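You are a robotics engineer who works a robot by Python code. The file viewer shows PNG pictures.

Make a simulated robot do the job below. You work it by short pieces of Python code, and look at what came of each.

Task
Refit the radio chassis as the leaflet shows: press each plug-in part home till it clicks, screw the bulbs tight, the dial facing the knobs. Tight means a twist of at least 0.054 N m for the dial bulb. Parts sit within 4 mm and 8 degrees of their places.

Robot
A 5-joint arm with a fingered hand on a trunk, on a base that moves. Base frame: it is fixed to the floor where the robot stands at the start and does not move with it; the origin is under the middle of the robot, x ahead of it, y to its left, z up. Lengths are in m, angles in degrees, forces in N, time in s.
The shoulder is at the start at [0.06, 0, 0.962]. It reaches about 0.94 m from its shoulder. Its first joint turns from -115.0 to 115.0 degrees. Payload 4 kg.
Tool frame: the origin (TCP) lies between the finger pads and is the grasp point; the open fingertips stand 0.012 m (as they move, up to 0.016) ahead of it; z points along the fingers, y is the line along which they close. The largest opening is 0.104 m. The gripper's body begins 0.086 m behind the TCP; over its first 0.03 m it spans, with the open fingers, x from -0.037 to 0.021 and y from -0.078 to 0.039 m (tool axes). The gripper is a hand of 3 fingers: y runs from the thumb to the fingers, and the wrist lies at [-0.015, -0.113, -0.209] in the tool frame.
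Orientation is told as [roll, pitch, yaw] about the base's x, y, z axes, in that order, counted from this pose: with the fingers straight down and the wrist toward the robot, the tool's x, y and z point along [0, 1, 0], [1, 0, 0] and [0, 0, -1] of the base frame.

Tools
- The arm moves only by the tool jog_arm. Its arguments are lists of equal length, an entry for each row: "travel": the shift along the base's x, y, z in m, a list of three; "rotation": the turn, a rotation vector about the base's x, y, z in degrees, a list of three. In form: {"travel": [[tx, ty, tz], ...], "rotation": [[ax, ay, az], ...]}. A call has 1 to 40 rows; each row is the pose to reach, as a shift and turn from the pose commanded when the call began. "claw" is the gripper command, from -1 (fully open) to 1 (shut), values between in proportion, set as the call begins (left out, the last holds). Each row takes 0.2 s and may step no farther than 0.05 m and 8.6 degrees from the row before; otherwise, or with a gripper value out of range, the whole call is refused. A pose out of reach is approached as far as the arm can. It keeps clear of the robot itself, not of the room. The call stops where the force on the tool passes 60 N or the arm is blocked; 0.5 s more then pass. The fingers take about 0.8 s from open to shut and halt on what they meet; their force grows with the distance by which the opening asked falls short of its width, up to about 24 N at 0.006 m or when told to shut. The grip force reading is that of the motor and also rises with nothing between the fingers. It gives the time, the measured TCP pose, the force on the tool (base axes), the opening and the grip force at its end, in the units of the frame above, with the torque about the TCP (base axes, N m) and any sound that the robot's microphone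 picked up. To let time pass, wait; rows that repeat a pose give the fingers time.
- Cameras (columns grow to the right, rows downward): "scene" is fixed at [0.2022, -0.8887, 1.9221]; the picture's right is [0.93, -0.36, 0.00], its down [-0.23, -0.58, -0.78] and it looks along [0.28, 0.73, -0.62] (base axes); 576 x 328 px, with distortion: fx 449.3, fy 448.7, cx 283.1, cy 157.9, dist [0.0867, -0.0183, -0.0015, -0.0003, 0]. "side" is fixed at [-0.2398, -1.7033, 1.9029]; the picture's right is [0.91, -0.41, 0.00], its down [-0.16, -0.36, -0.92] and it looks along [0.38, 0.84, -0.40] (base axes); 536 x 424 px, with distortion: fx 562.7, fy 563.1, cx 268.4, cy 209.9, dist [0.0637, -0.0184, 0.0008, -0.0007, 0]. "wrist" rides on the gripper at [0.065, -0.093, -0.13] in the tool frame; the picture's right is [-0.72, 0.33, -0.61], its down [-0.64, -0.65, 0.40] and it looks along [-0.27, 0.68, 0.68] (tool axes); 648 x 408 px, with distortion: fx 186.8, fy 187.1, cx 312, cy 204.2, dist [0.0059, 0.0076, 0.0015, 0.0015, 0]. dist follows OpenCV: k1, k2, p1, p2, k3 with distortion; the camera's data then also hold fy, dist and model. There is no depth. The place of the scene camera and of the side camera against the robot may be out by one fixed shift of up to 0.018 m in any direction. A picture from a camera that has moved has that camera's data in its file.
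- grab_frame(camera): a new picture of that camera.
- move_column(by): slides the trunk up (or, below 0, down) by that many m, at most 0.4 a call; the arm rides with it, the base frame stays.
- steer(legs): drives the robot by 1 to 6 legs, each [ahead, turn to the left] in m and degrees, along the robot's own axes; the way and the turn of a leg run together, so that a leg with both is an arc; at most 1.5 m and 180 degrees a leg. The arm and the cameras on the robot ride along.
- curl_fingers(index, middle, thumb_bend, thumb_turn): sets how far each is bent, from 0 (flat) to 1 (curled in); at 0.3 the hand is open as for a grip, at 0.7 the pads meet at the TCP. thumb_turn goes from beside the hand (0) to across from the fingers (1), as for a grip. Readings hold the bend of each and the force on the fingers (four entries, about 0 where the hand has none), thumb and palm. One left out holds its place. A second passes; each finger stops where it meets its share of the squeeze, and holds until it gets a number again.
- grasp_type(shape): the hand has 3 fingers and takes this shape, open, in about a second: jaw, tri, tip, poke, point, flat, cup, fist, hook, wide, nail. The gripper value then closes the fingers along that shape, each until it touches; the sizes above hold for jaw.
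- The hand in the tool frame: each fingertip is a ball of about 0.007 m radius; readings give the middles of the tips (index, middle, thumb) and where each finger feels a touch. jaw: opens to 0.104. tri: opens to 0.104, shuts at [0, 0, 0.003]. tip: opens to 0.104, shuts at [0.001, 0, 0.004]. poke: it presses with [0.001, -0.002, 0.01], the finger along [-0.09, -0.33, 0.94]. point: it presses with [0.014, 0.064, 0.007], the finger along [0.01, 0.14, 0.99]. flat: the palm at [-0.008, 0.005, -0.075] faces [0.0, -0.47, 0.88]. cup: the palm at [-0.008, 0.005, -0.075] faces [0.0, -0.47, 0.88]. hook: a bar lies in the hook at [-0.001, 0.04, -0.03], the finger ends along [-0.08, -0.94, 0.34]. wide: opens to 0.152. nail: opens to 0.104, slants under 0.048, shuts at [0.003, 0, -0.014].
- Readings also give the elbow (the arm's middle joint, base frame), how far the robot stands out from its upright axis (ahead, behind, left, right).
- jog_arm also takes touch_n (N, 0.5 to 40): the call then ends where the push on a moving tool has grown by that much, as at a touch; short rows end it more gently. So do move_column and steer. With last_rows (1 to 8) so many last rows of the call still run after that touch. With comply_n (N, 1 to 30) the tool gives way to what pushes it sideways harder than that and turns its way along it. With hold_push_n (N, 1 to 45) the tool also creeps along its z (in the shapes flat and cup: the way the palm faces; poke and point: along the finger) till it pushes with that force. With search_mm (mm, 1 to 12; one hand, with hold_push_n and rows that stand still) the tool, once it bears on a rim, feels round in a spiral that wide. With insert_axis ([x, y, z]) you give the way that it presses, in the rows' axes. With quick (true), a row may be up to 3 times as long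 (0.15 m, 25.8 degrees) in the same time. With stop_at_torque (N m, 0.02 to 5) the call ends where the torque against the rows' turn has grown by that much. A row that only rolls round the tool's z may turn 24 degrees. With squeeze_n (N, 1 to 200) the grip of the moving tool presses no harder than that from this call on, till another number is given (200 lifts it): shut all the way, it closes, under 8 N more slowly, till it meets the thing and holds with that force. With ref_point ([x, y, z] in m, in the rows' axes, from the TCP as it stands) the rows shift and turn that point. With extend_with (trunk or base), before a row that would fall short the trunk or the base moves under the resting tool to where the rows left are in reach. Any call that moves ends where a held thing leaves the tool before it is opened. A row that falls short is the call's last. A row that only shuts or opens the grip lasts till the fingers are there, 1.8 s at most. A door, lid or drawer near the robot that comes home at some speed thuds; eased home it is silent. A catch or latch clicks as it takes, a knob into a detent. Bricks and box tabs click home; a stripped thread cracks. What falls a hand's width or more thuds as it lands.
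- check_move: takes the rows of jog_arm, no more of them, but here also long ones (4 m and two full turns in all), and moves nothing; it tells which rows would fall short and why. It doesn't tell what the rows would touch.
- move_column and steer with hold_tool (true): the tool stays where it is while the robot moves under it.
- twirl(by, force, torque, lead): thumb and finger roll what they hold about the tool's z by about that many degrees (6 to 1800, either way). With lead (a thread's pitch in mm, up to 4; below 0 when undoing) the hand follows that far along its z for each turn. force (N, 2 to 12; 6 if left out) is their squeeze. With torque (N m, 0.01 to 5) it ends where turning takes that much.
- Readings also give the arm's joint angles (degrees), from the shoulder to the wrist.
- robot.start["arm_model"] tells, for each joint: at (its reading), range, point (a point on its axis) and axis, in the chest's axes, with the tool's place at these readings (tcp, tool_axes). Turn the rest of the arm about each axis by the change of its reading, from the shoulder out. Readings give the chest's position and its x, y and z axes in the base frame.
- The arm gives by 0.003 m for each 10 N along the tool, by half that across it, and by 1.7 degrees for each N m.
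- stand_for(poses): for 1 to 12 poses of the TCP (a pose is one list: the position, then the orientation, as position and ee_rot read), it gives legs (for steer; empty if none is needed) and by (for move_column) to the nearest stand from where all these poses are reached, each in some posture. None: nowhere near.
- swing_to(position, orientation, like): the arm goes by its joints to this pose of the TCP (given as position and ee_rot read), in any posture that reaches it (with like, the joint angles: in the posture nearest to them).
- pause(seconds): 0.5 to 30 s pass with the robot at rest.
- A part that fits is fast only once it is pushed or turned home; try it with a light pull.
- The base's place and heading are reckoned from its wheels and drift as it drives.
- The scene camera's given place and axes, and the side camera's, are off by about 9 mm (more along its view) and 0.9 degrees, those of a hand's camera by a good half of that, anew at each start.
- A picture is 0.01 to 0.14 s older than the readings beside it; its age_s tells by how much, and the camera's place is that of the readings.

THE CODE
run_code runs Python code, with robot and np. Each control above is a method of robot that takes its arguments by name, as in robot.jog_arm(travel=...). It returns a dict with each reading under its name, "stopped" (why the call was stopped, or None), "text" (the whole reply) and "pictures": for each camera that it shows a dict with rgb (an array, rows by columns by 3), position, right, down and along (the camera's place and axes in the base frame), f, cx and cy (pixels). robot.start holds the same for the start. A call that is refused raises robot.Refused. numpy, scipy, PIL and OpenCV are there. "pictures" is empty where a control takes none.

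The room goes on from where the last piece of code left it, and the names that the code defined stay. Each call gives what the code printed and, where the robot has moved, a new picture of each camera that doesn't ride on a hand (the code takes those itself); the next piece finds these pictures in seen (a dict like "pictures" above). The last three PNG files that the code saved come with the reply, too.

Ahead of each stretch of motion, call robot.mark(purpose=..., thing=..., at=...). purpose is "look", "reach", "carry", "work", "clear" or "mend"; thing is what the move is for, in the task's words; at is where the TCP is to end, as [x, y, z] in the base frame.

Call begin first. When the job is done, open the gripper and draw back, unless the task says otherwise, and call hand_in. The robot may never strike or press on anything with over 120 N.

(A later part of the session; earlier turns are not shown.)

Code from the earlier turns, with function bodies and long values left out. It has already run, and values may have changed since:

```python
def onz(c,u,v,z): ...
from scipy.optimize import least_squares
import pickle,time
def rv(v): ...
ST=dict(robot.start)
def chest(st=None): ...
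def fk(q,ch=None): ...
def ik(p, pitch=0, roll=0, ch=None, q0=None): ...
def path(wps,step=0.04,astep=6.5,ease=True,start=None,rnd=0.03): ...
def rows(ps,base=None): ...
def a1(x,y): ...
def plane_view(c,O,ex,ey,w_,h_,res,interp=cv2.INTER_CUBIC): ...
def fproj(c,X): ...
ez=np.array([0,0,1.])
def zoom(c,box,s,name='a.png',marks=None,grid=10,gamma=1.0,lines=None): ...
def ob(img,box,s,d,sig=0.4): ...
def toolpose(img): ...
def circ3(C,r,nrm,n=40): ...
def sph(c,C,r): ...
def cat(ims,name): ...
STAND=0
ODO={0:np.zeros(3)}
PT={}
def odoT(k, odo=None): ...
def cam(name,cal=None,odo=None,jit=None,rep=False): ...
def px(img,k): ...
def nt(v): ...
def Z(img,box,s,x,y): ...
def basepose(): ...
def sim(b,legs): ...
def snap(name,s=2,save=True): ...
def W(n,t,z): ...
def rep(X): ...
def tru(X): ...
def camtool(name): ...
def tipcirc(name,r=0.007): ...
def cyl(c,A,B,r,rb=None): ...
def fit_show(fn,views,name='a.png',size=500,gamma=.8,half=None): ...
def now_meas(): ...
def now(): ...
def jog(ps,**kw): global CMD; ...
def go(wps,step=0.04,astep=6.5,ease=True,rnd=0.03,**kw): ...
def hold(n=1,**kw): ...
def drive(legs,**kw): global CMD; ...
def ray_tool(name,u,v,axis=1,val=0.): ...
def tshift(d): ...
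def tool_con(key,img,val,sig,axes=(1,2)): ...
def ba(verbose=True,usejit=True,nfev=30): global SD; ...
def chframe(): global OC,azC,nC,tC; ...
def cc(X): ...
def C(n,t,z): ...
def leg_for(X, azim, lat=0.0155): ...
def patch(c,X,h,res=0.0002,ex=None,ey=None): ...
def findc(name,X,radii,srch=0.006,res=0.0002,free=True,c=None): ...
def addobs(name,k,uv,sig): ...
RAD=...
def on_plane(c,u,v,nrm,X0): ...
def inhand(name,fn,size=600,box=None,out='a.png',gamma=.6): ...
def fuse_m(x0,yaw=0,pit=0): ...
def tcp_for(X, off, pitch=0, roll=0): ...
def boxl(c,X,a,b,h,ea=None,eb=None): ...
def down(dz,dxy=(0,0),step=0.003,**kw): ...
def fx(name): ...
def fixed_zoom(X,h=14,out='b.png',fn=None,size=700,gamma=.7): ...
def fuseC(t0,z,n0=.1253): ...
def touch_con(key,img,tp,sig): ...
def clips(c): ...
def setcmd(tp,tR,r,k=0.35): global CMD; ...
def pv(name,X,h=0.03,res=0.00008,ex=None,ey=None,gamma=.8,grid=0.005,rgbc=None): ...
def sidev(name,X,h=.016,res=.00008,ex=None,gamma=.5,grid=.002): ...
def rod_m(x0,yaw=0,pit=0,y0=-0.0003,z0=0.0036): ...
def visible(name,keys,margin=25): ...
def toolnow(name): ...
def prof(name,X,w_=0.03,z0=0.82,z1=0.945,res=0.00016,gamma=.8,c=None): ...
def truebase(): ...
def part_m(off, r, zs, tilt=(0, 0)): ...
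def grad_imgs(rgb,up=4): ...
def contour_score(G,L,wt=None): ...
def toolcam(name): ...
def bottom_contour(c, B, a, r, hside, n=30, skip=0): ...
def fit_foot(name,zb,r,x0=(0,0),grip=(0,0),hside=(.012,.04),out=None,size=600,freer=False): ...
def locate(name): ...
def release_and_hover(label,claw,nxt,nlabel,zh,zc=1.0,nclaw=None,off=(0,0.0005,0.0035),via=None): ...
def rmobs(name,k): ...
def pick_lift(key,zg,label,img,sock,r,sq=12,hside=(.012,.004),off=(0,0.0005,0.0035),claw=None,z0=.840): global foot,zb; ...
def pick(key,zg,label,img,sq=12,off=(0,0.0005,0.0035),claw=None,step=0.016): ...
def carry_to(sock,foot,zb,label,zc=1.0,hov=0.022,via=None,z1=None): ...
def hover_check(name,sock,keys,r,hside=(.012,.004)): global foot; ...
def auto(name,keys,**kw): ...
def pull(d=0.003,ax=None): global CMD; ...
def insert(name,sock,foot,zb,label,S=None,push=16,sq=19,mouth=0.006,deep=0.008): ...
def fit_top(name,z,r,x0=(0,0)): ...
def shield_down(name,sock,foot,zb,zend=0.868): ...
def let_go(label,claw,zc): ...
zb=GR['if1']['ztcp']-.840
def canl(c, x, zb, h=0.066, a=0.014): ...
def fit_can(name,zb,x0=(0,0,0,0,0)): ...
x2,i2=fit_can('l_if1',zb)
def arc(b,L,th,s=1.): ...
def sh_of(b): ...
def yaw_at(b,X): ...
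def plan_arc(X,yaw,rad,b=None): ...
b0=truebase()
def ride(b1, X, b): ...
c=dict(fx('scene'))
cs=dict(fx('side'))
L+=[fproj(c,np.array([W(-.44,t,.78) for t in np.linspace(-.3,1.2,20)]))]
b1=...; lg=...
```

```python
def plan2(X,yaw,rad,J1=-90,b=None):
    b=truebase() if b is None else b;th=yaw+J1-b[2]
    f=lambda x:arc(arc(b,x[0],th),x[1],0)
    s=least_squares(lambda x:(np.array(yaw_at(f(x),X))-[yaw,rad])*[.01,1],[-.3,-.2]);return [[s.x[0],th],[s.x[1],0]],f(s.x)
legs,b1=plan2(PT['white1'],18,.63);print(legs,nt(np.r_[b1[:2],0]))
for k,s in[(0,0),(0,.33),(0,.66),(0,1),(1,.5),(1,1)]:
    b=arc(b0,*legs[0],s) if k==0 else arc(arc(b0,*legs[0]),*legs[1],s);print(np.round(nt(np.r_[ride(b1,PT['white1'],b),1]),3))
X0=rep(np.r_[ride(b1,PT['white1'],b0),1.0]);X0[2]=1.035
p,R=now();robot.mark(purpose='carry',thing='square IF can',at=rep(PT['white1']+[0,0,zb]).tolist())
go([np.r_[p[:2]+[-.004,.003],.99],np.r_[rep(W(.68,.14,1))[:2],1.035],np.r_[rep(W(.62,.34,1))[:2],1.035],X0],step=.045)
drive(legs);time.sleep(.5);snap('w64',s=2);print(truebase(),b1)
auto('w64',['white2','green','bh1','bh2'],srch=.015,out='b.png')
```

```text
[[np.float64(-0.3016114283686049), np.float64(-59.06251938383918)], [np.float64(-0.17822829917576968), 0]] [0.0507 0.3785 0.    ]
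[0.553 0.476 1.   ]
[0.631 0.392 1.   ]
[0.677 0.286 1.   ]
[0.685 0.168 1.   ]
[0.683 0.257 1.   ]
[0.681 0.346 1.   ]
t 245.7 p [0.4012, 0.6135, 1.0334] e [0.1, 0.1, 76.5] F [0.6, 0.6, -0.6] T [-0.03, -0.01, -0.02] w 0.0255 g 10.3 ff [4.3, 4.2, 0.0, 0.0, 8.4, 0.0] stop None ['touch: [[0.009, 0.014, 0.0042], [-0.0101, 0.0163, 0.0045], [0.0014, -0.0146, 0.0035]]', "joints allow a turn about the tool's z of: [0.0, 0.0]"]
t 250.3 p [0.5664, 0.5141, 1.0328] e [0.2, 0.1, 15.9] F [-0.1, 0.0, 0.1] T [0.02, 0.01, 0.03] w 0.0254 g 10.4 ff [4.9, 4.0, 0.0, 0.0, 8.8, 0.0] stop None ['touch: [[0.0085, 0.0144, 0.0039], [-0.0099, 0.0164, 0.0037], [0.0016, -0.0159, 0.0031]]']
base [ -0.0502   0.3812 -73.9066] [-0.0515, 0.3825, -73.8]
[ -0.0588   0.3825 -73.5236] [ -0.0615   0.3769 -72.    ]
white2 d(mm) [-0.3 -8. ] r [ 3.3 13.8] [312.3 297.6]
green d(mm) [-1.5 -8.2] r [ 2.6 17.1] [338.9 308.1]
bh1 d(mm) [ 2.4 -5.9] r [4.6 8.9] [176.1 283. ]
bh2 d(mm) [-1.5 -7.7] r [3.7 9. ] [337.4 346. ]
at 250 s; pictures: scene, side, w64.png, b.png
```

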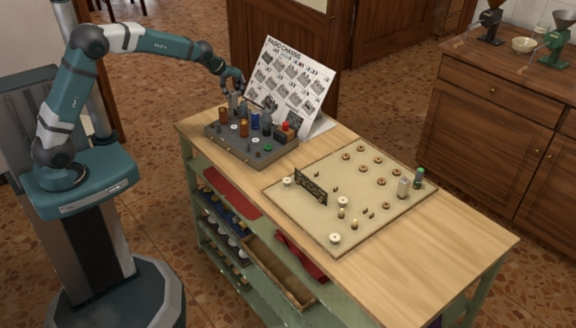

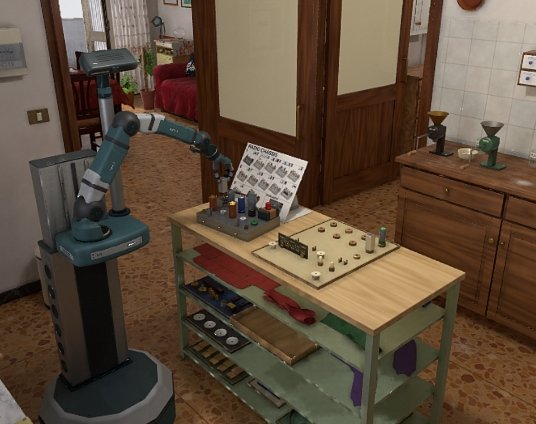

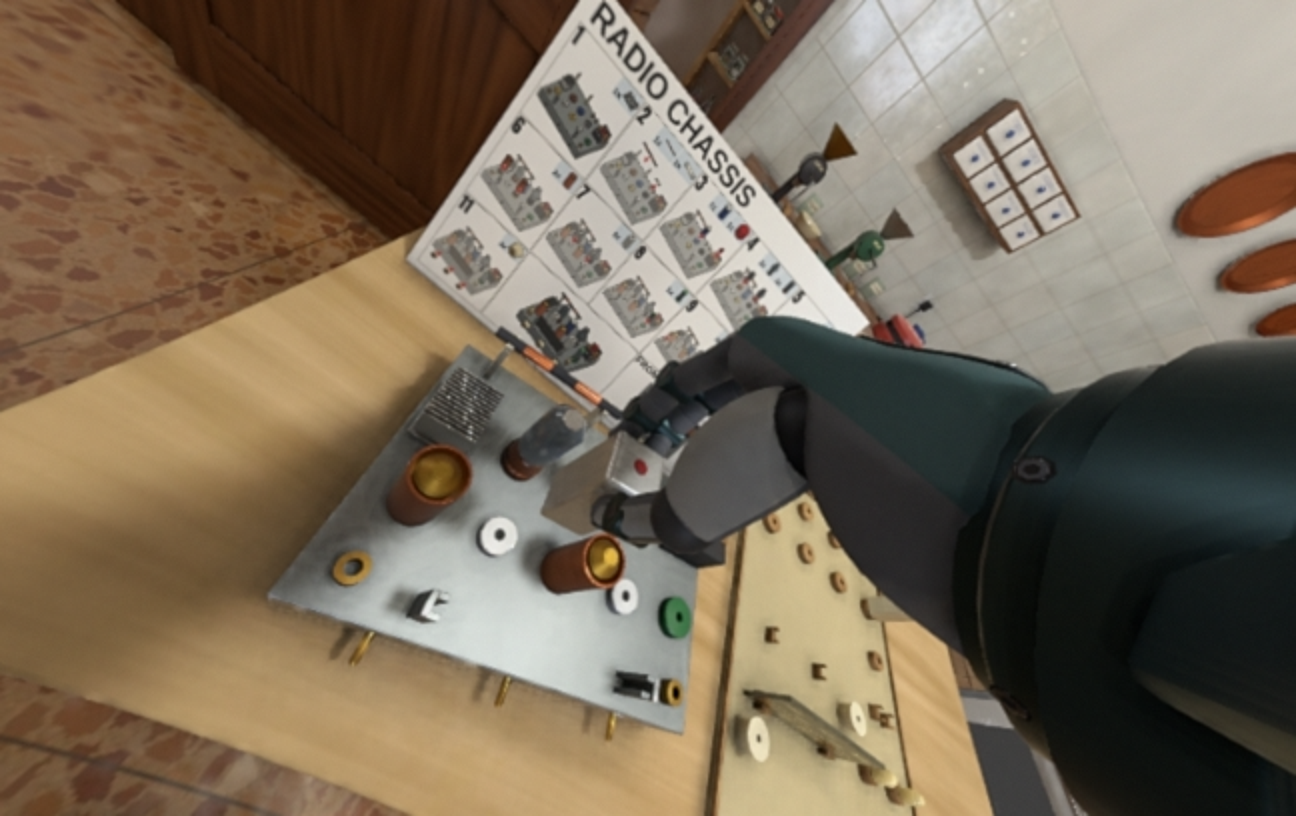

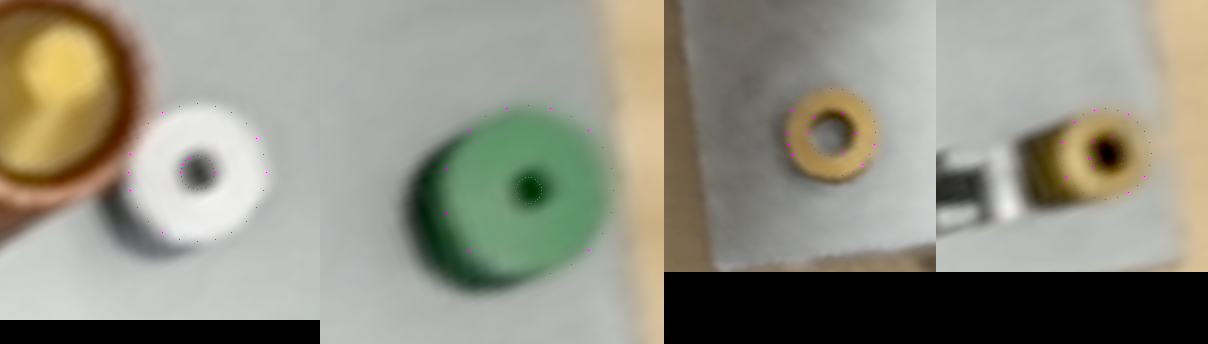

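```python
auto('w64',['white1','knob1'],srch=.012,out='b.png')
ba(False);chframe();print(ODO[STAND],truebase())
x,I=fit_can('w64',zb,x2);I.save('a.png');p,R=locate('w64');print(x,R.T@(PT['white1']-p))
def yaw_of(R): return np.degrees(np.arctan2(R[1,1],R[0,1]))
print('tool yaw here',yaw_of(R),'at socket',yaw_at(truebase(),PT['white1']),'azC',azC)
```

```text
white1 d(mm) [ 1.5 -7.4] r [ 3.5 13.7] [249.3 267.1]
knob1 d(mm) [-4.1 -7.8] r [ 2.5 17.1] [378.9 368.8]
[-0.0081 -0.0011  1.2884] [ -0.0583   0.3801 -72.6182]
[-0.0013  0.0003  0.0011 -0.0009 -6.7292] [ 0.0014 -0.0033  0.1517]
tool yaw here 17.209525360151797 at socket (np.float64(17.809817065641372), np.float64(0.6264313116560049)) azC 25.486335675567002
at 250 s; pictures: b.png, a.png
```

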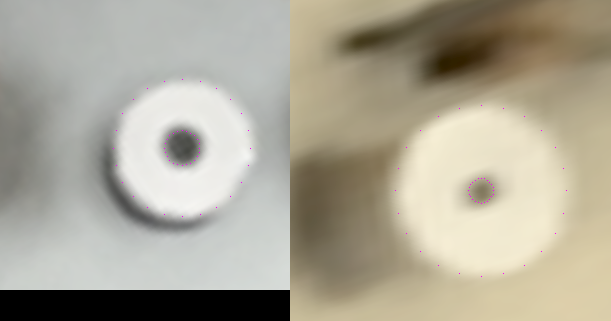

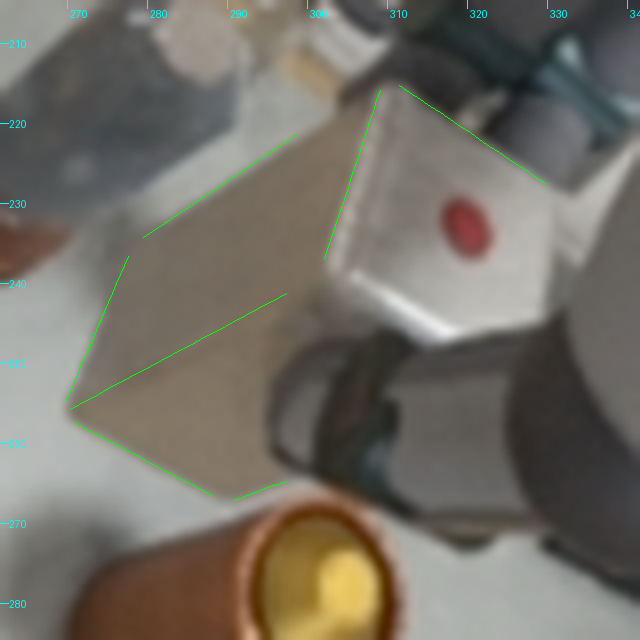

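```python
foot=np.array([-.0008,.0002])
h=tcp_for(PT['white1']+[0,0,.022],np.r_[foot,zb]);p,R=now()
go([np.r_[h[:2],p[2]-.02],h],rnd=.01,step=.03);time.sleep(.5)
snap('w65',save=False);auto('w65',['green','bh1','bh2'],srch=.003,out='b.png');ba(False);chframe()
x,I=fit_can('w65',zb,x);p,R=locate('w65');print(x,R.T@(PT['white1']-p),'cmd-meas',R.T@(tru(now()[0])-p))
c=cam('w65');cat([I,zoom(c,(120,100,420,408),640/308,None,lines=[fproj(c,circ3(PT['white1'],.014,ez))])],'a.png')
```

```text
t 251.6 p [0.5639, 0.5173, 0.9593] e [0.1, 0.0, 16.3] F [-0.2, 0.0, -0.6] T [-0.01, -0.04, -0.03] w 0.0254 g 10.4 ff [5.2, 3.7, 0.0, 0.0, 8.9, 0.1] stop None ['touch: [[0.0084, 0.0137, 0.0045], [-0.009, 0.0158, 0.0042], [0.001, -0.0146, 0.003]]', "joints allow a turn about the tool's z of: [0.0, 0.0]"]
green d(mm) [-0.5 -0.1] r [ 3.2 17.1] [372.4 306.9]
bh1 d(mm) [-0.  -0.4] r [4.5 9.1] [191.2 271.6]
bh2 d(mm) [-0.3 -0.1] r [4.  9.2] [375.  351.5]
[-0.0012 -0.0001  0.0014 -0.0008 -6.864 ] [-0.0016 -0.0006  0.0788] cmd-meas [-0.0005 -0.0002  0.0006]
at 252 s; pictures: scene, side, b.png, a.png
```

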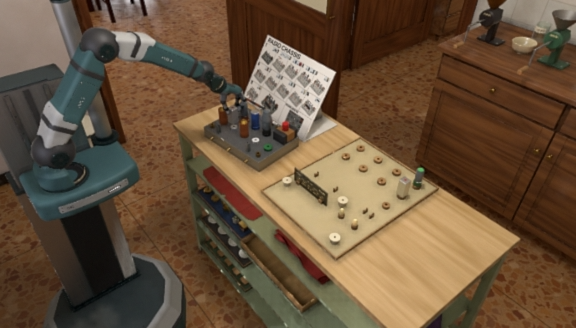

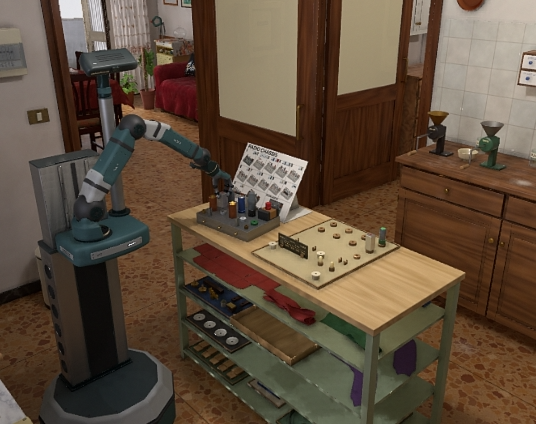

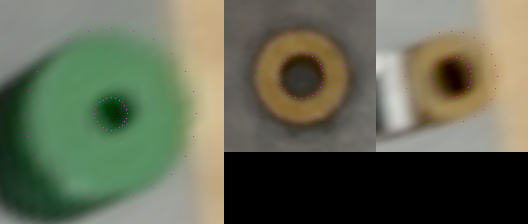

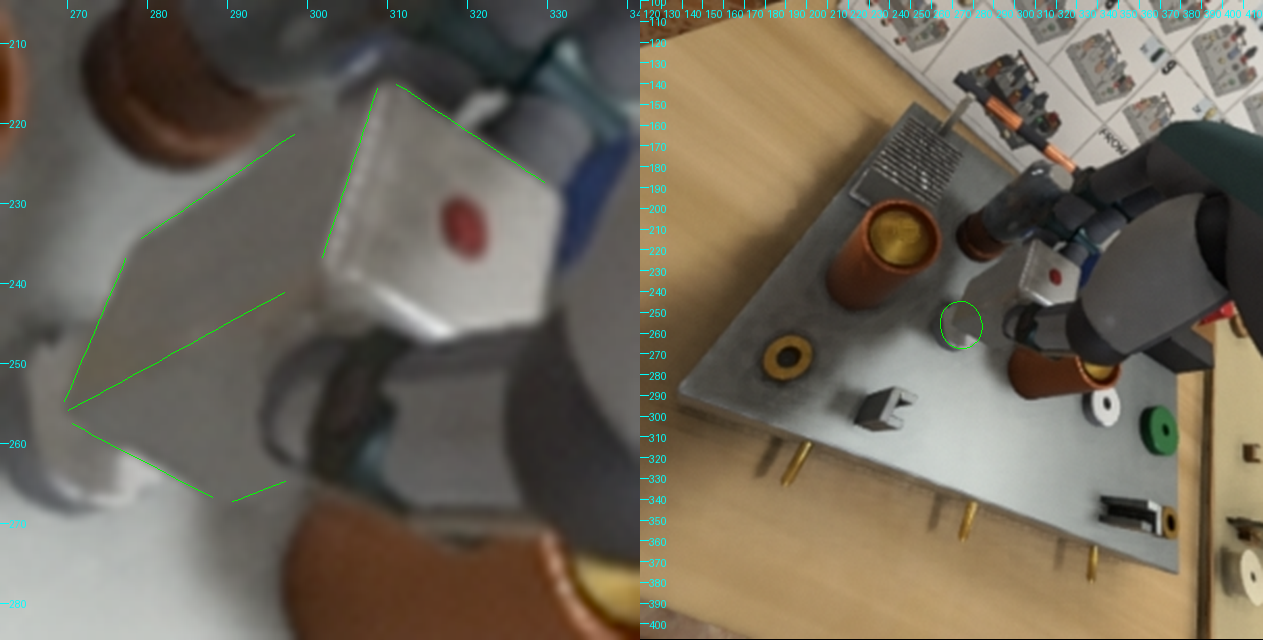

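```python
foot=x[:2].copy()
r=insert('w65','white1',foot,zb,'square IF can',push=16,sq=19)
```

```text
err [-0.0003 -0.0002  0.    ] gap 0.022451510150744897
t 253.3 p [0.5618, 0.5171, 0.9495] e [0.1, 0.0, 16.3] F [1.0, 0.3, 2.9] T [0.04, 0.0, -0.02] w 0.0256 g 10.1 ff [5.6, 3.9, 0.0, 0.0, 9.4, 0.0] stop stopped in row 5: the force on the tool changed by as much as was asked; the commanded pose now lies on the row's line, as far along as the tool got ['touch: [[0.0088, 0.014, 0.0046], [-0.0091, 0.0159, 0.0034], [0.0016, -0.0151, 0.0023]]', "joints allow a turn about the tool's z of: [0.0, 0.0]", "stopped in row 5: the force on the tool changed by as much as was asked; the commanded pose now lies on the row's line, as far along as the tool got"]
foot above socket 0.01164017723017341
at 253 s; pictures: scene, side
```

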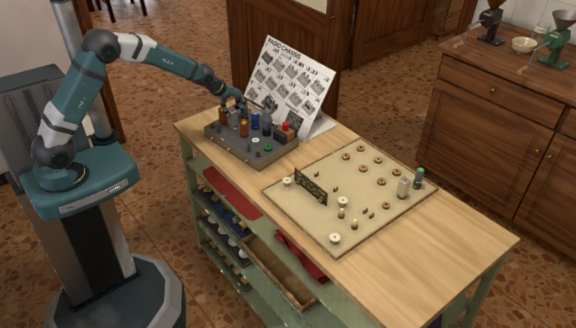

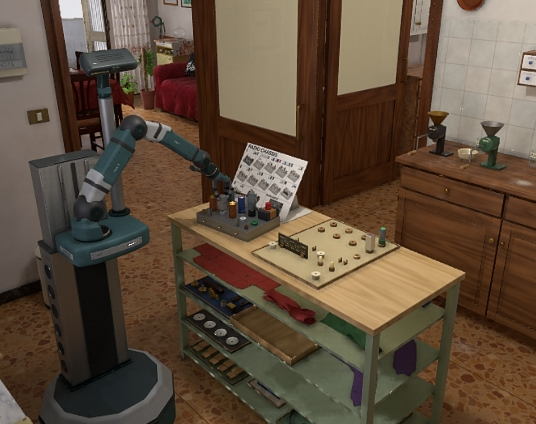

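```python
snap('w66',save=False);auto('w66',['green','bh1','bh2'],srch=.003,out='b.png');ba(False);chframe()
x,I=fit_can('w66',zb,x);p,R=locate('w66');print(x,R.T@(PT['white1']-p),'cmd-meas',R.T@(tru(now()[0])-p))
c=cam('w66');cat([I,zoom(c,(240,215,320,295),8,None,gamma=.7,lines=[fproj(c,circ3(PT['white1'],.014,ez))])],'a.png')
def fresh_zoom(X,h=14,out='b.png',size=700,gamma=.7,fn=None):
    ims=[]
    for n in('scene','side'):
        c=dict(fx(n));c['rgb']=robot.grab_frame(camera=n)['pictures'][n]['rgb'];u,v=fproj(c,X)[0].astype(int);ims.append(zoom(c,(u-h,v-h,u+h,v+h),size/2/h,None,gamma=gamma,lines=fn(c) if fn else None))
    cat(ims,out)
fresh_zoom(PT['white1']+[0,0,.04],h=24)
```

```text
green d(mm) [-0.1 -0.3] r [ 3.1 17.1] [379.5 306.1]
bh1 d(mm) [ 0.8 -0.7] r [4.5 9.1] [195.6 268.4]
bh2 d(mm) [ 0.4 -0.5] r [4.1 8.4] [383.4 351.9]
[-0.0009 -0.0009  0.0014 -0.0006 -7.772 ] [-0.0023  0.0007  0.0663] cmd-meas [-0.0008  0.     -0.0018]
at 253 s; pictures: a.png, b.png
```

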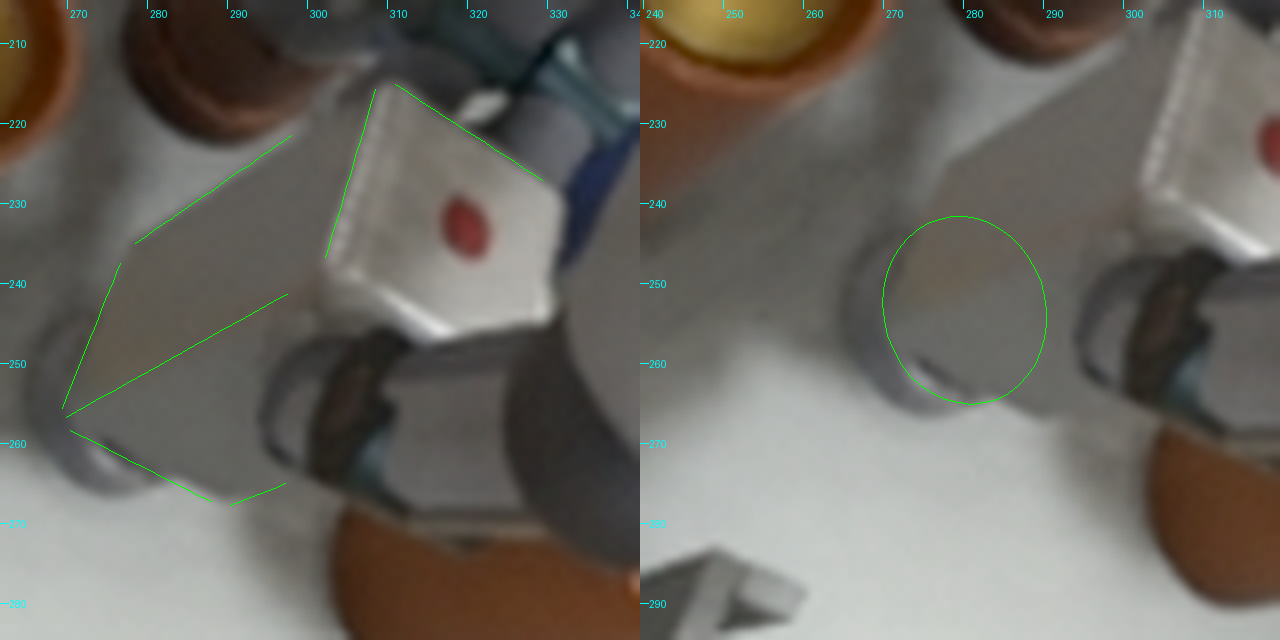

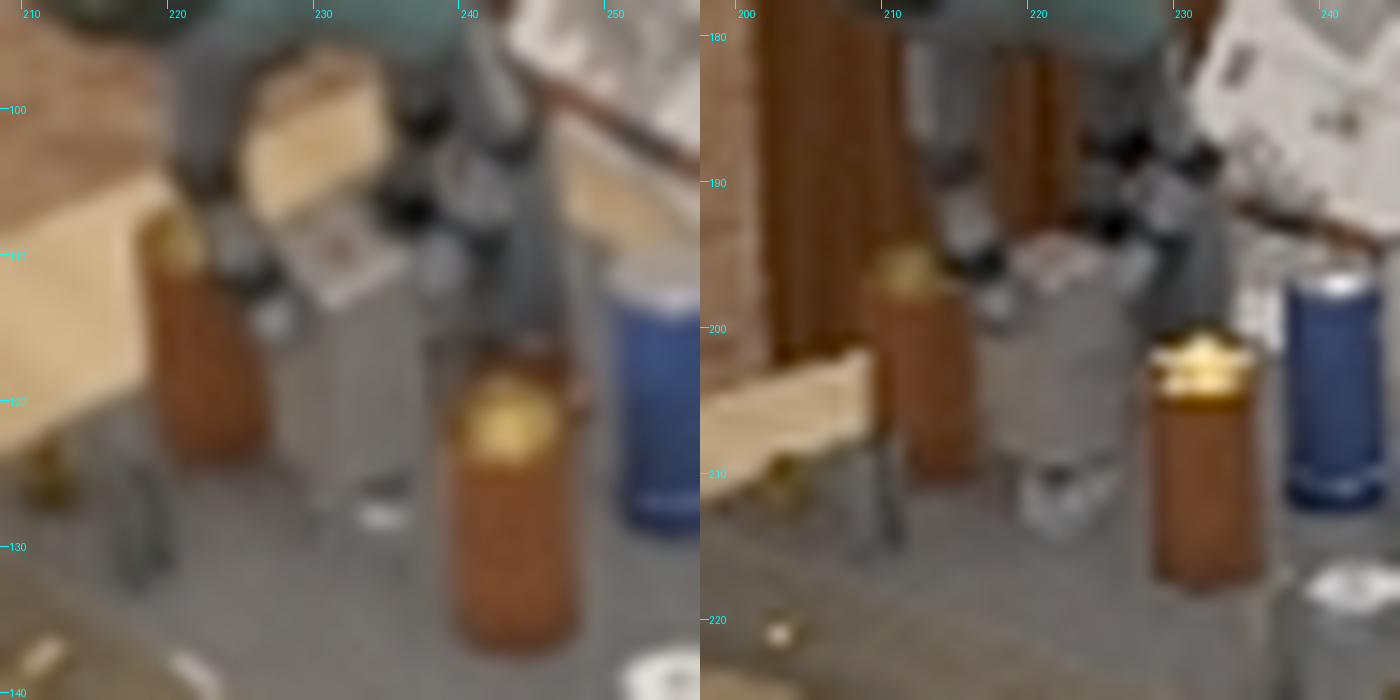

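```python
Q,_=odoT(STAND);pm,Rm=locate('w66');err=Q.T@(Rm@np.array([-0.0008,0.0013,0]));p,R=now()
Ra=fk(ik(p)[0])[1];Rb=fk(ik(p+err)[0])[1]@Ra.T@R
ps=[(p+err*.5+[0,0,.003],Rb),(p+err+[0,0,.003],Rb)]+[(p+err+[0,0,z],Rb) for z in(.001,-.001,-.003,-.005)]
r=jog(ps,touch_n=6);print('foot above socket',r['position'][2]-zb-PT['white1'][2])
```

```text
t 254.9 p [0.5646, 0.5171, 0.9429] e [0.1, 0.0, 16.2] F [-0.8, 0.6, 0.0] T [-0.01, 0.03, 0.01] w 0.0242 g 9.8 ff [4.7, 3.4, 0.1, 0.1, 8.8, 0.1] stop None ['touch: [[0.0069, 0.0146, 0.0036], [-0.0096, 0.0158, 0.0035], [0.0012, -0.0164, 0.0026]]', "joints allow a turn about the tool's z of: [0.0, 0.0]"]
foot above socket 0.005058320024930452
at 255 s; pictures: scene, side
```

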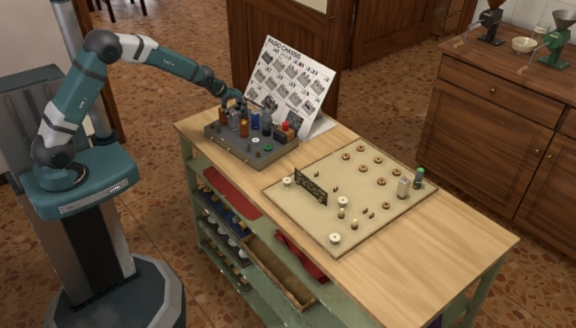

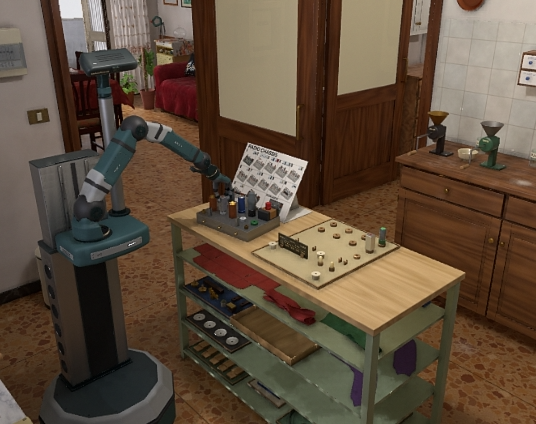

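```python
r=down(0.013,step=0.0028,touch_n=16,claw=1,squeeze_n=19);print('foot above socket',r['position'][2]-zb-PT['white1'][2],ST['fingertips'])
```

```text
t 256.2 p [0.5646, 0.5171, 0.9373] e [0.2, -0.3, 16.3] F [-2.9, -2.2, 15.3] T [0.01, 0.03, -0.03] w 0.023 g 19.1 ff [10.4, 9.1, 0.0, 0.0, 22.0, 0.0] stop None ['touch: [[0.0078, 0.0122, 0.0044], [-0.009, 0.0146, 0.003], [0.0006, -0.0153, 0.0031]]', "joints allow a turn about the tool's z of: [0.0, 0.0]", 'heard: snap']
foot above socket -0.0005416799750694867 [[0.0082, 0.0169, 0.0045], [-0.0078, 0.0192, 0.0035], [-0.0004, -0.0211, 0.003]]
at 256 s; pictures: scene, side
```

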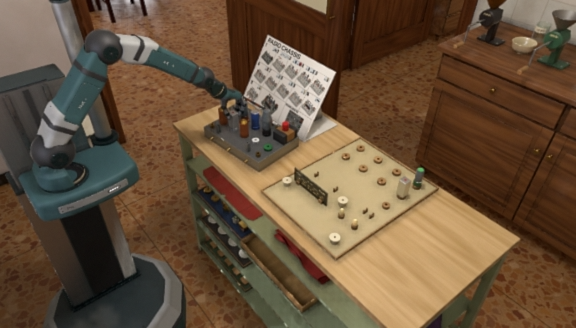

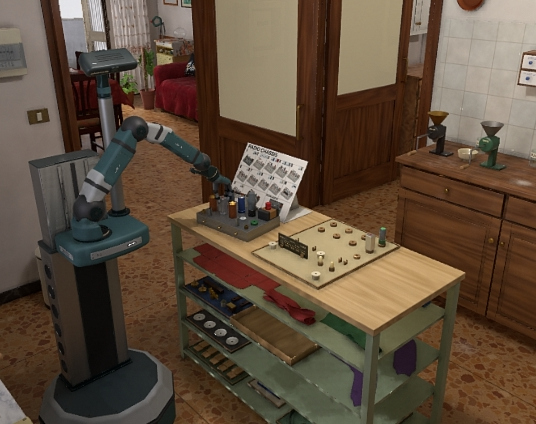

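```python
pull(0.0035);time.sleep(.2)
snap('w67',save=False);auto('w67',['green','bh1','bh2'],srch=.003,out='b.png');ba(False)
p,R=locate('w67');zb2=(R.T@(PT['white1']-p))[2];x,I=fit_can('w67',zb2,x);I.save('a.png');print(zb2,x,'can yaw',yaw_of(R)-x[4],R.T@(PT['white1']-p))
for rad in(.78,.79,.80,.805):
    c_,C_=chest();s_=c_+C_@[.06,0,0];print(rad,[round(ik(np.r_[s_[:2]+rad*np.array([np.cos(.28),np.sin(.28)]),z])[1],4) for z in(.895,.93,.97)],ik(np.r_[s_[:2]+rad*np.array([np.cos(.28),np.sin(.28)]),.93])[0])
```

```text
t 257.1 p [0.5631, 0.5169, 0.9391] e [0.1, 0.0, 16.3] F [2.9, -0.9, -2.5] T [0.01, -0.08, 0.0] w 0.0227 g 19.1 ff [9.9, 8.8, 0.1, 0.0, 17.7, 0.0] stop None ['mean force: [2.46, -2.12, -1.89]', 'touch: [[0.0073, 0.0132, 0.0033], [-0.0085, 0.0162, 0.0045], [0.0, -0.0158, 0.0037]]', "joints allow a turn about the tool's z of: [0.0, 0.0]"]
pull: moved 0.0018000000000000238 force -1.89
green d(mm) [1.4 0.6] r [ 3.  17.3] [384.2 306.1]
bh1 d(mm) [0.6 0.5] r [4.6 9.1] [195.5 266.8]
bh2 d(mm) [1.1 0.7] r [3.8 9.6] [388.6 353.4]
0.05724428624218682 [-0.002   0.0006  0.0003 -0.0005 -7.7571] can yaw 25.372511392014786 [-0.0012 -0.0003  0.0572]
0.78 [np.float64(0.0), np.float64(0.0), np.float64(0.0)] [-88.8808  61.7984  45.3356  35.866    0.    ]
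0.79 [np.float64(0.0), np.float64(0.0), np.float64(0.0)] [-88.8949  65.1239  38.9799  38.8962   0.    ]
0.8 [np.float64(0.0), np.float64(0.0), np.float64(0.0)] [-88.9086  69.4921  30.5766  42.9313   0.    ]
0.805 [np.float64(0.0), np.float64(0.0), np.float64(0.0006)] [-88.9154  72.6973  24.3735  45.9292   0.    ]
at 257 s; pictures: scene, side, b.png, a.png
```

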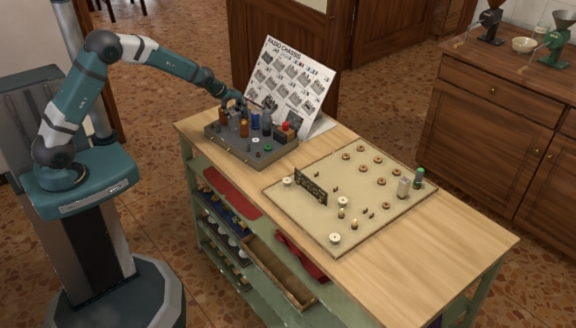

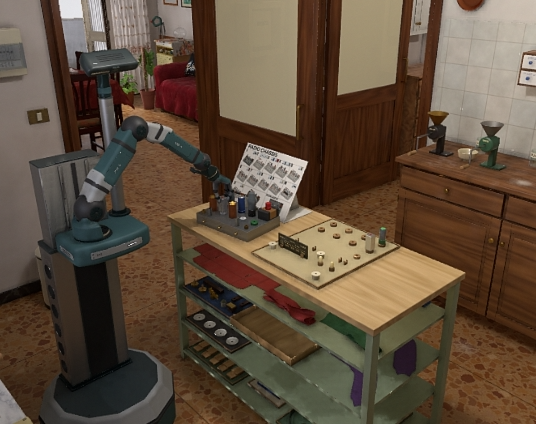

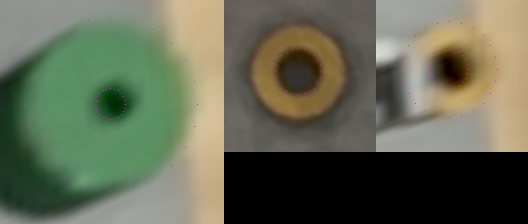

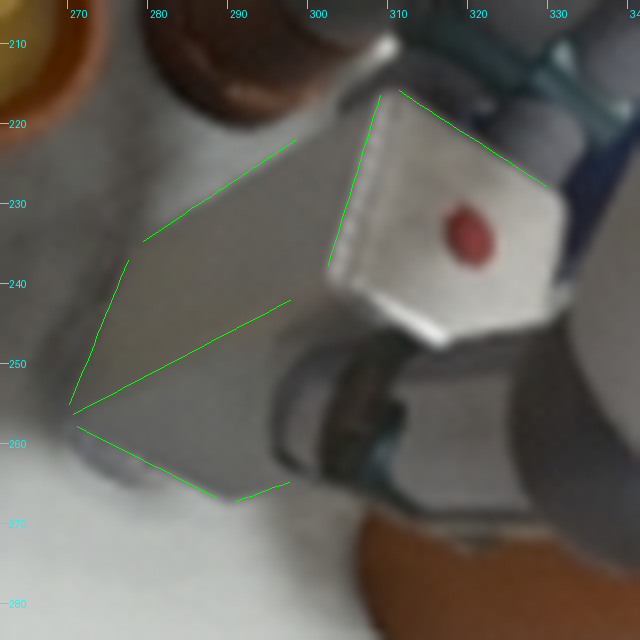

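```python
def plan_S(X,yaw,n_end,b=None,hend=16.9-90):
    b=truebase() if b is None else b
    f=lambda x:arc(arc(b,x[0],x[1]),x[0],hend-b[2]-x[1])
    s=least_squares(lambda x:[(yaw_at(f(x),X)[0]-yaw)*.01,nt(np.r_[f(x)[:2],0])[0]-n_end],[.25,20],x_scale=[.1,10]);x=s.x
    return [[x[0],x[1]],[x[0],hend-b[2]-x[1]]],f(x)
b0=truebase();legs,b1=plan_S(PT['if2'],12,.17);print(legs,nt(np.r_[b1[:2],0]),yaw_at(b1,PT['if2']))
for k,s in[(0,.5),(0,1),(1,.5),(1,1)]:
    b=arc(b0,*legs[0],s) if k==0 else arc(arc(b0,*legs[0]),*legs[1],s);print(np.round(nt(np.r_[ride(b0,PT['white1'],b),1]),3))
let_go('square IF can',0.33,1.02);p,R=now()
go([np.r_[p[:2],1.025]],step=.035)
robot.mark(purpose='reach',thing='square IF can',at=rep(np.r_[PT['if2'][:2],.897]).tolist())
drive(legs);time.sleep(.4);snap('w68',s=2);print(truebase(),b1)
auto('w68',['if2','eye','knob1','knob2','knob3'],srch=.014,out='b.png')
```

```text
[[np.float64(0.2900919027809251), np.float64(22.42263695450898)], [np.float64(0.2900919027809251), np.float64(-22.864581277153512)]] [ 0.17   -0.1828  0.    ] (np.float64(11.99999999837996), np.float64(0.7777667005529767))
[0.692 0.325 1.   ]
[0.706 0.306 1.   ]
[0.777 0.046 1.   ]
[ 0.796 -0.223  1.   ]
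t 258.1 p [0.5639, 0.5166, 0.9397] e [0.1, 0.0, 16.4] F [0.1, 0.1, -0.5] T [0.0, -0.01, -0.02] w 0.0346 g 0.1 ff [0.0, 0.0, 0.0, 0.0, 0.0, 0.1] stop None ['mean force: [1.4, -0.87, -0.8]', "joints allow a turn about the tool's z of: [0.0, 0.0]"]
t 259.4 p [0.5644, 0.5169, 1.0252] e [0.0, -0.2, 16.6] F [-0.4, -0.7, -0.2] T [0.0, 0.01, 0.0] w 0.0351 g 0.2 ff [0.1, 0.0, 0.1, 0.1, 0.0, 0.0] stop None ["joints allow a turn about the tool's z of: [0.0, 0.0]"]
t 263.0 p [0.8329, -0.0043, 1.0247] e [-0.1, 0.0, 15.9] F [-0.9, -0.3, -0.5] T [-0.03, 0.01, 0.0] w 0.0351 g 0.1 ff [0.1, 0.0, 0.1, 0.0, 0.0, 0.0] stop None []
base [  0.2169  -0.131  -74.6157] [0.2164, -0.1318, -74.6]
[  0.2198  -0.1256 -73.3254] [  0.2158  -0.1255 -73.1   ]
if2 d(mm) [-14.   4.] r [2.8] [319.1 218.9]
eye d(mm) [ -2.4 -13.8] r [9.5] [336.8 197.6]
knob2 d(mm) [ 2.5 -1.1] r [ 2.9 17.3] [212.9 281.5]
at 263 s; pictures: scene, side, w68.png, b.png
```

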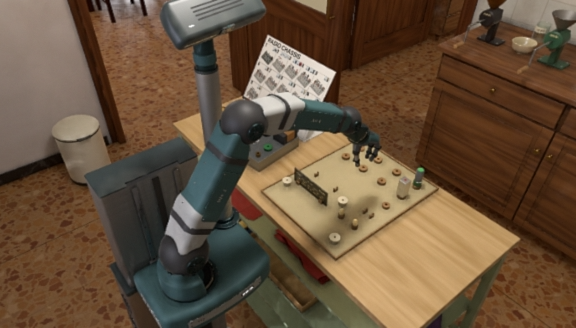

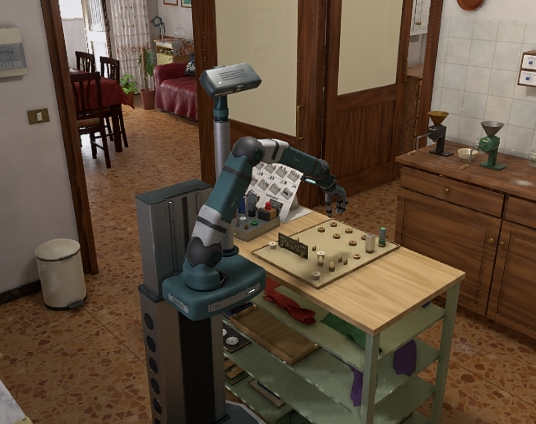

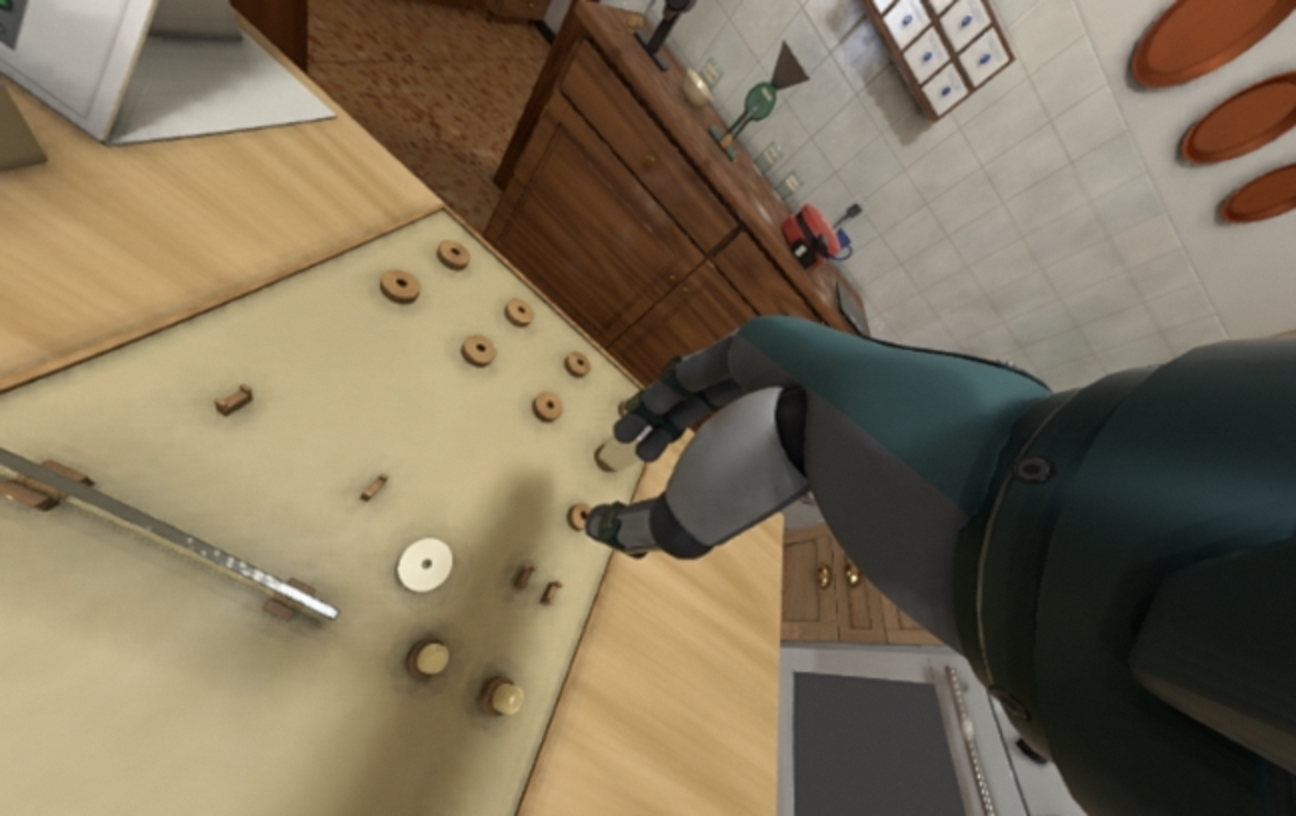

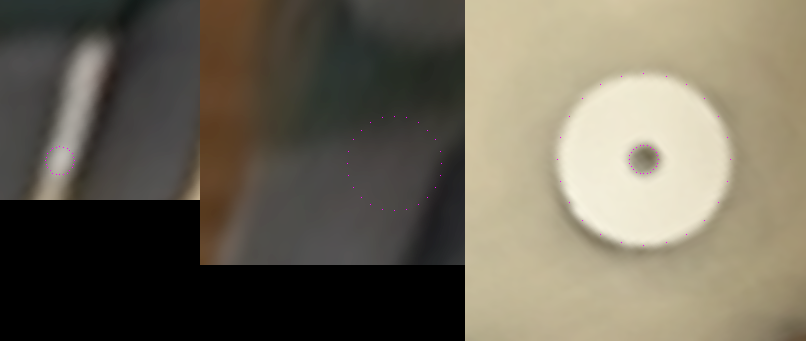

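```python
rmobs('w68','if2');rmobs('w68','eye')
for k,src,r_ in[('hK','tubeK',.019),('hB','tubeB',.018),('hy1','y1',.0165),('hy2','y2',.0165),('hif1','if1',.0165),('hcap','cap',.0165)]:
    PT[k]=np.r_[PT[src][:2],.840];RAD[k]=(.004,r_)
auto('w63',['hK','hB','hy1','hy2','hcap'],srch=.003,out='a.png')
auto('w68',['hK','hB','hy1','hy2','hcap','hif1'],srch=.006,out='b.png')
ba(False);print(ODO[STAND],{k:PT[k] for k in('hK','hB','hy1','hy2','hcap','hif1')})
```

```text
hK d(mm) [-0.4 -1.2] r [ 4.2 15.9] [157.7 134.5]
hB d(mm) [-1.  -0.4] r [ 4.  16.1] [231.1 176.6]
hy1 d(mm) [-1.3 -2.3] r [ 4.5 16. ] [ 96.7 182.6]
hy2 d(mm) [-0.3 -1.5] r [ 4.4 16.2] [199.6 226.1]
hcap d(mm) [ 0.6 -0.3] r [ 3.4 15.7] [285.6 208. ]
hK d(mm) [ 1.9 -1.7] r [ 3.2 16.4] [227.2 125.5]
hB d(mm) [ 1.6 -0.9] r [ 3.3 16.2] [260.2 154.6]
hy1 d(mm) [ 0.8 -2.9] r [ 3.5 16.2] [200.4 141.2]
hy2 d(mm) [ 2. -2.] r [ 3.6 16.2] [239.9 173.6]
hcap d(mm) [ 3.3 -1.6] r [ 2.5 15.7] [289.8 180.9]
hif1 d(mm) [ 2.9 -1.1] r [ 2.6 16.7] [274.8 202. ]
[0.0004 0.0071 1.216 ] {'hK': array([0.9867, 0.2749, 0.8401]), 'hB': array([1.0135, 0.1894, 0.8401]), 'hy1': array([0.9108, 0.2514, 0.8394]), 'hy2': array([0.9373, 0.1656, 0.8399]), 'hcap': array([1.0422, 0.1034, 0.838 ]), 'hif1': array([0.9639, 0.0799, 0.84  ])}
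at 263 s; pictures: a.png, b.png
```

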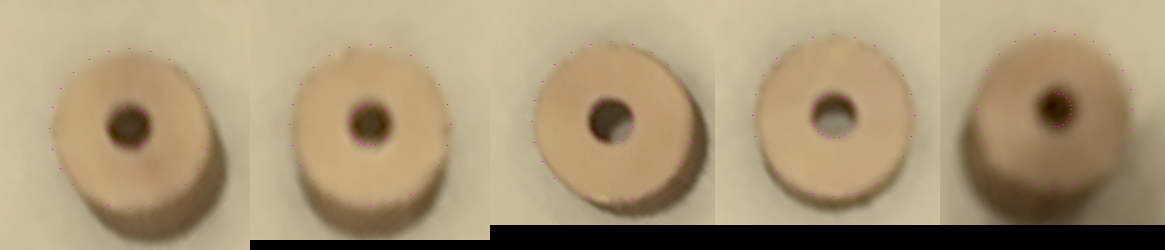

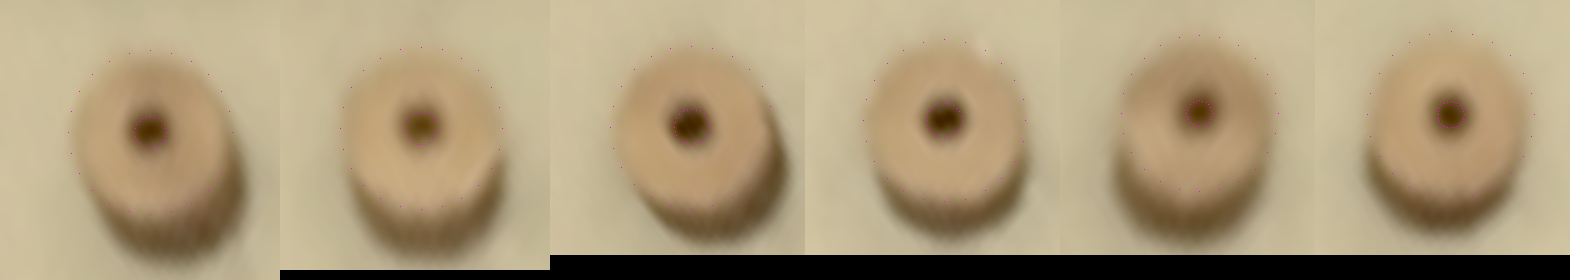

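```python
for k in('hK','hB','hy1','hy2','hcap','hif1'):RAD[k]=(.004,.016)
h=tcp_for(np.r_[PT['if2'][:2],.928],(0,0.0,0.0035));p,R=now()
go([np.r_[h[:2],.965],h],rnd=0.025,claw=.15);time.sleep(.5)
snap('w69',save=False)
auto('w69',['if2','hB','hy1','hy2','hcap','hif1'],srch=.004,out='b.png');ba(False)
c=cam('w69');X=np.r_[PT['if2'][:2],.840];a=np.radians(17);ea=np.array([np.cos(a),np.sin(a),0]);eb=np.cross(ez,ea)
p,R=locate('w69');x,I=fit_can('w69',(R.T@(X-p))[2],(0,0,0,0,-5));print(x,'can yaw',yaw_of(R)-x[4],'tool',yaw_of(R),R.T@(PT['if2']-p))
zoom(c,(240,200,340,300),9,'a.png',gamma=.8,lines=boxl(c,X,.014,.014,.0655,ea,eb))
```

```text
t 264.9 p [0.9924, -0.0307, 0.931] e [-0.1, -0.2, 10.7] F [-0.3, -0.3, 0.2] T [-0.03, -0.01, -0.01] w 0.0431 g 0.0 ff [0.1, 0.1, 0.1, 0.1, 0.0, 0.0] stop None ["joints allow a turn about the tool's z of: [0.0, 0.0]"]
if2 d(mm) [ 0.3 -0.4] r [3.5] [299.6 240.9]
hB d(mm) [ 0.4 -0.1] r [ 4.1 15.9] [178.1 129.7]
hy2 d(mm) [0.2 0.1] r [ 4.3 16.1] [117.8 166.5]
hcap d(mm) [-0.5  0.8] r [ 3.8 16.2] [240.6 174.5]
hif1 d(mm) [ 0.1 -0.3] r [ 4.4 16.1] [205.5 217.1]
[ 0.0006  0.0025 -0.0011  0.0026 -7.4735] can yaw 19.354360389206665 tool 11.880831721870397 [0.0003 0.0025 0.0232]
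at 265 s; pictures: scene, side, b.png, a.png
```

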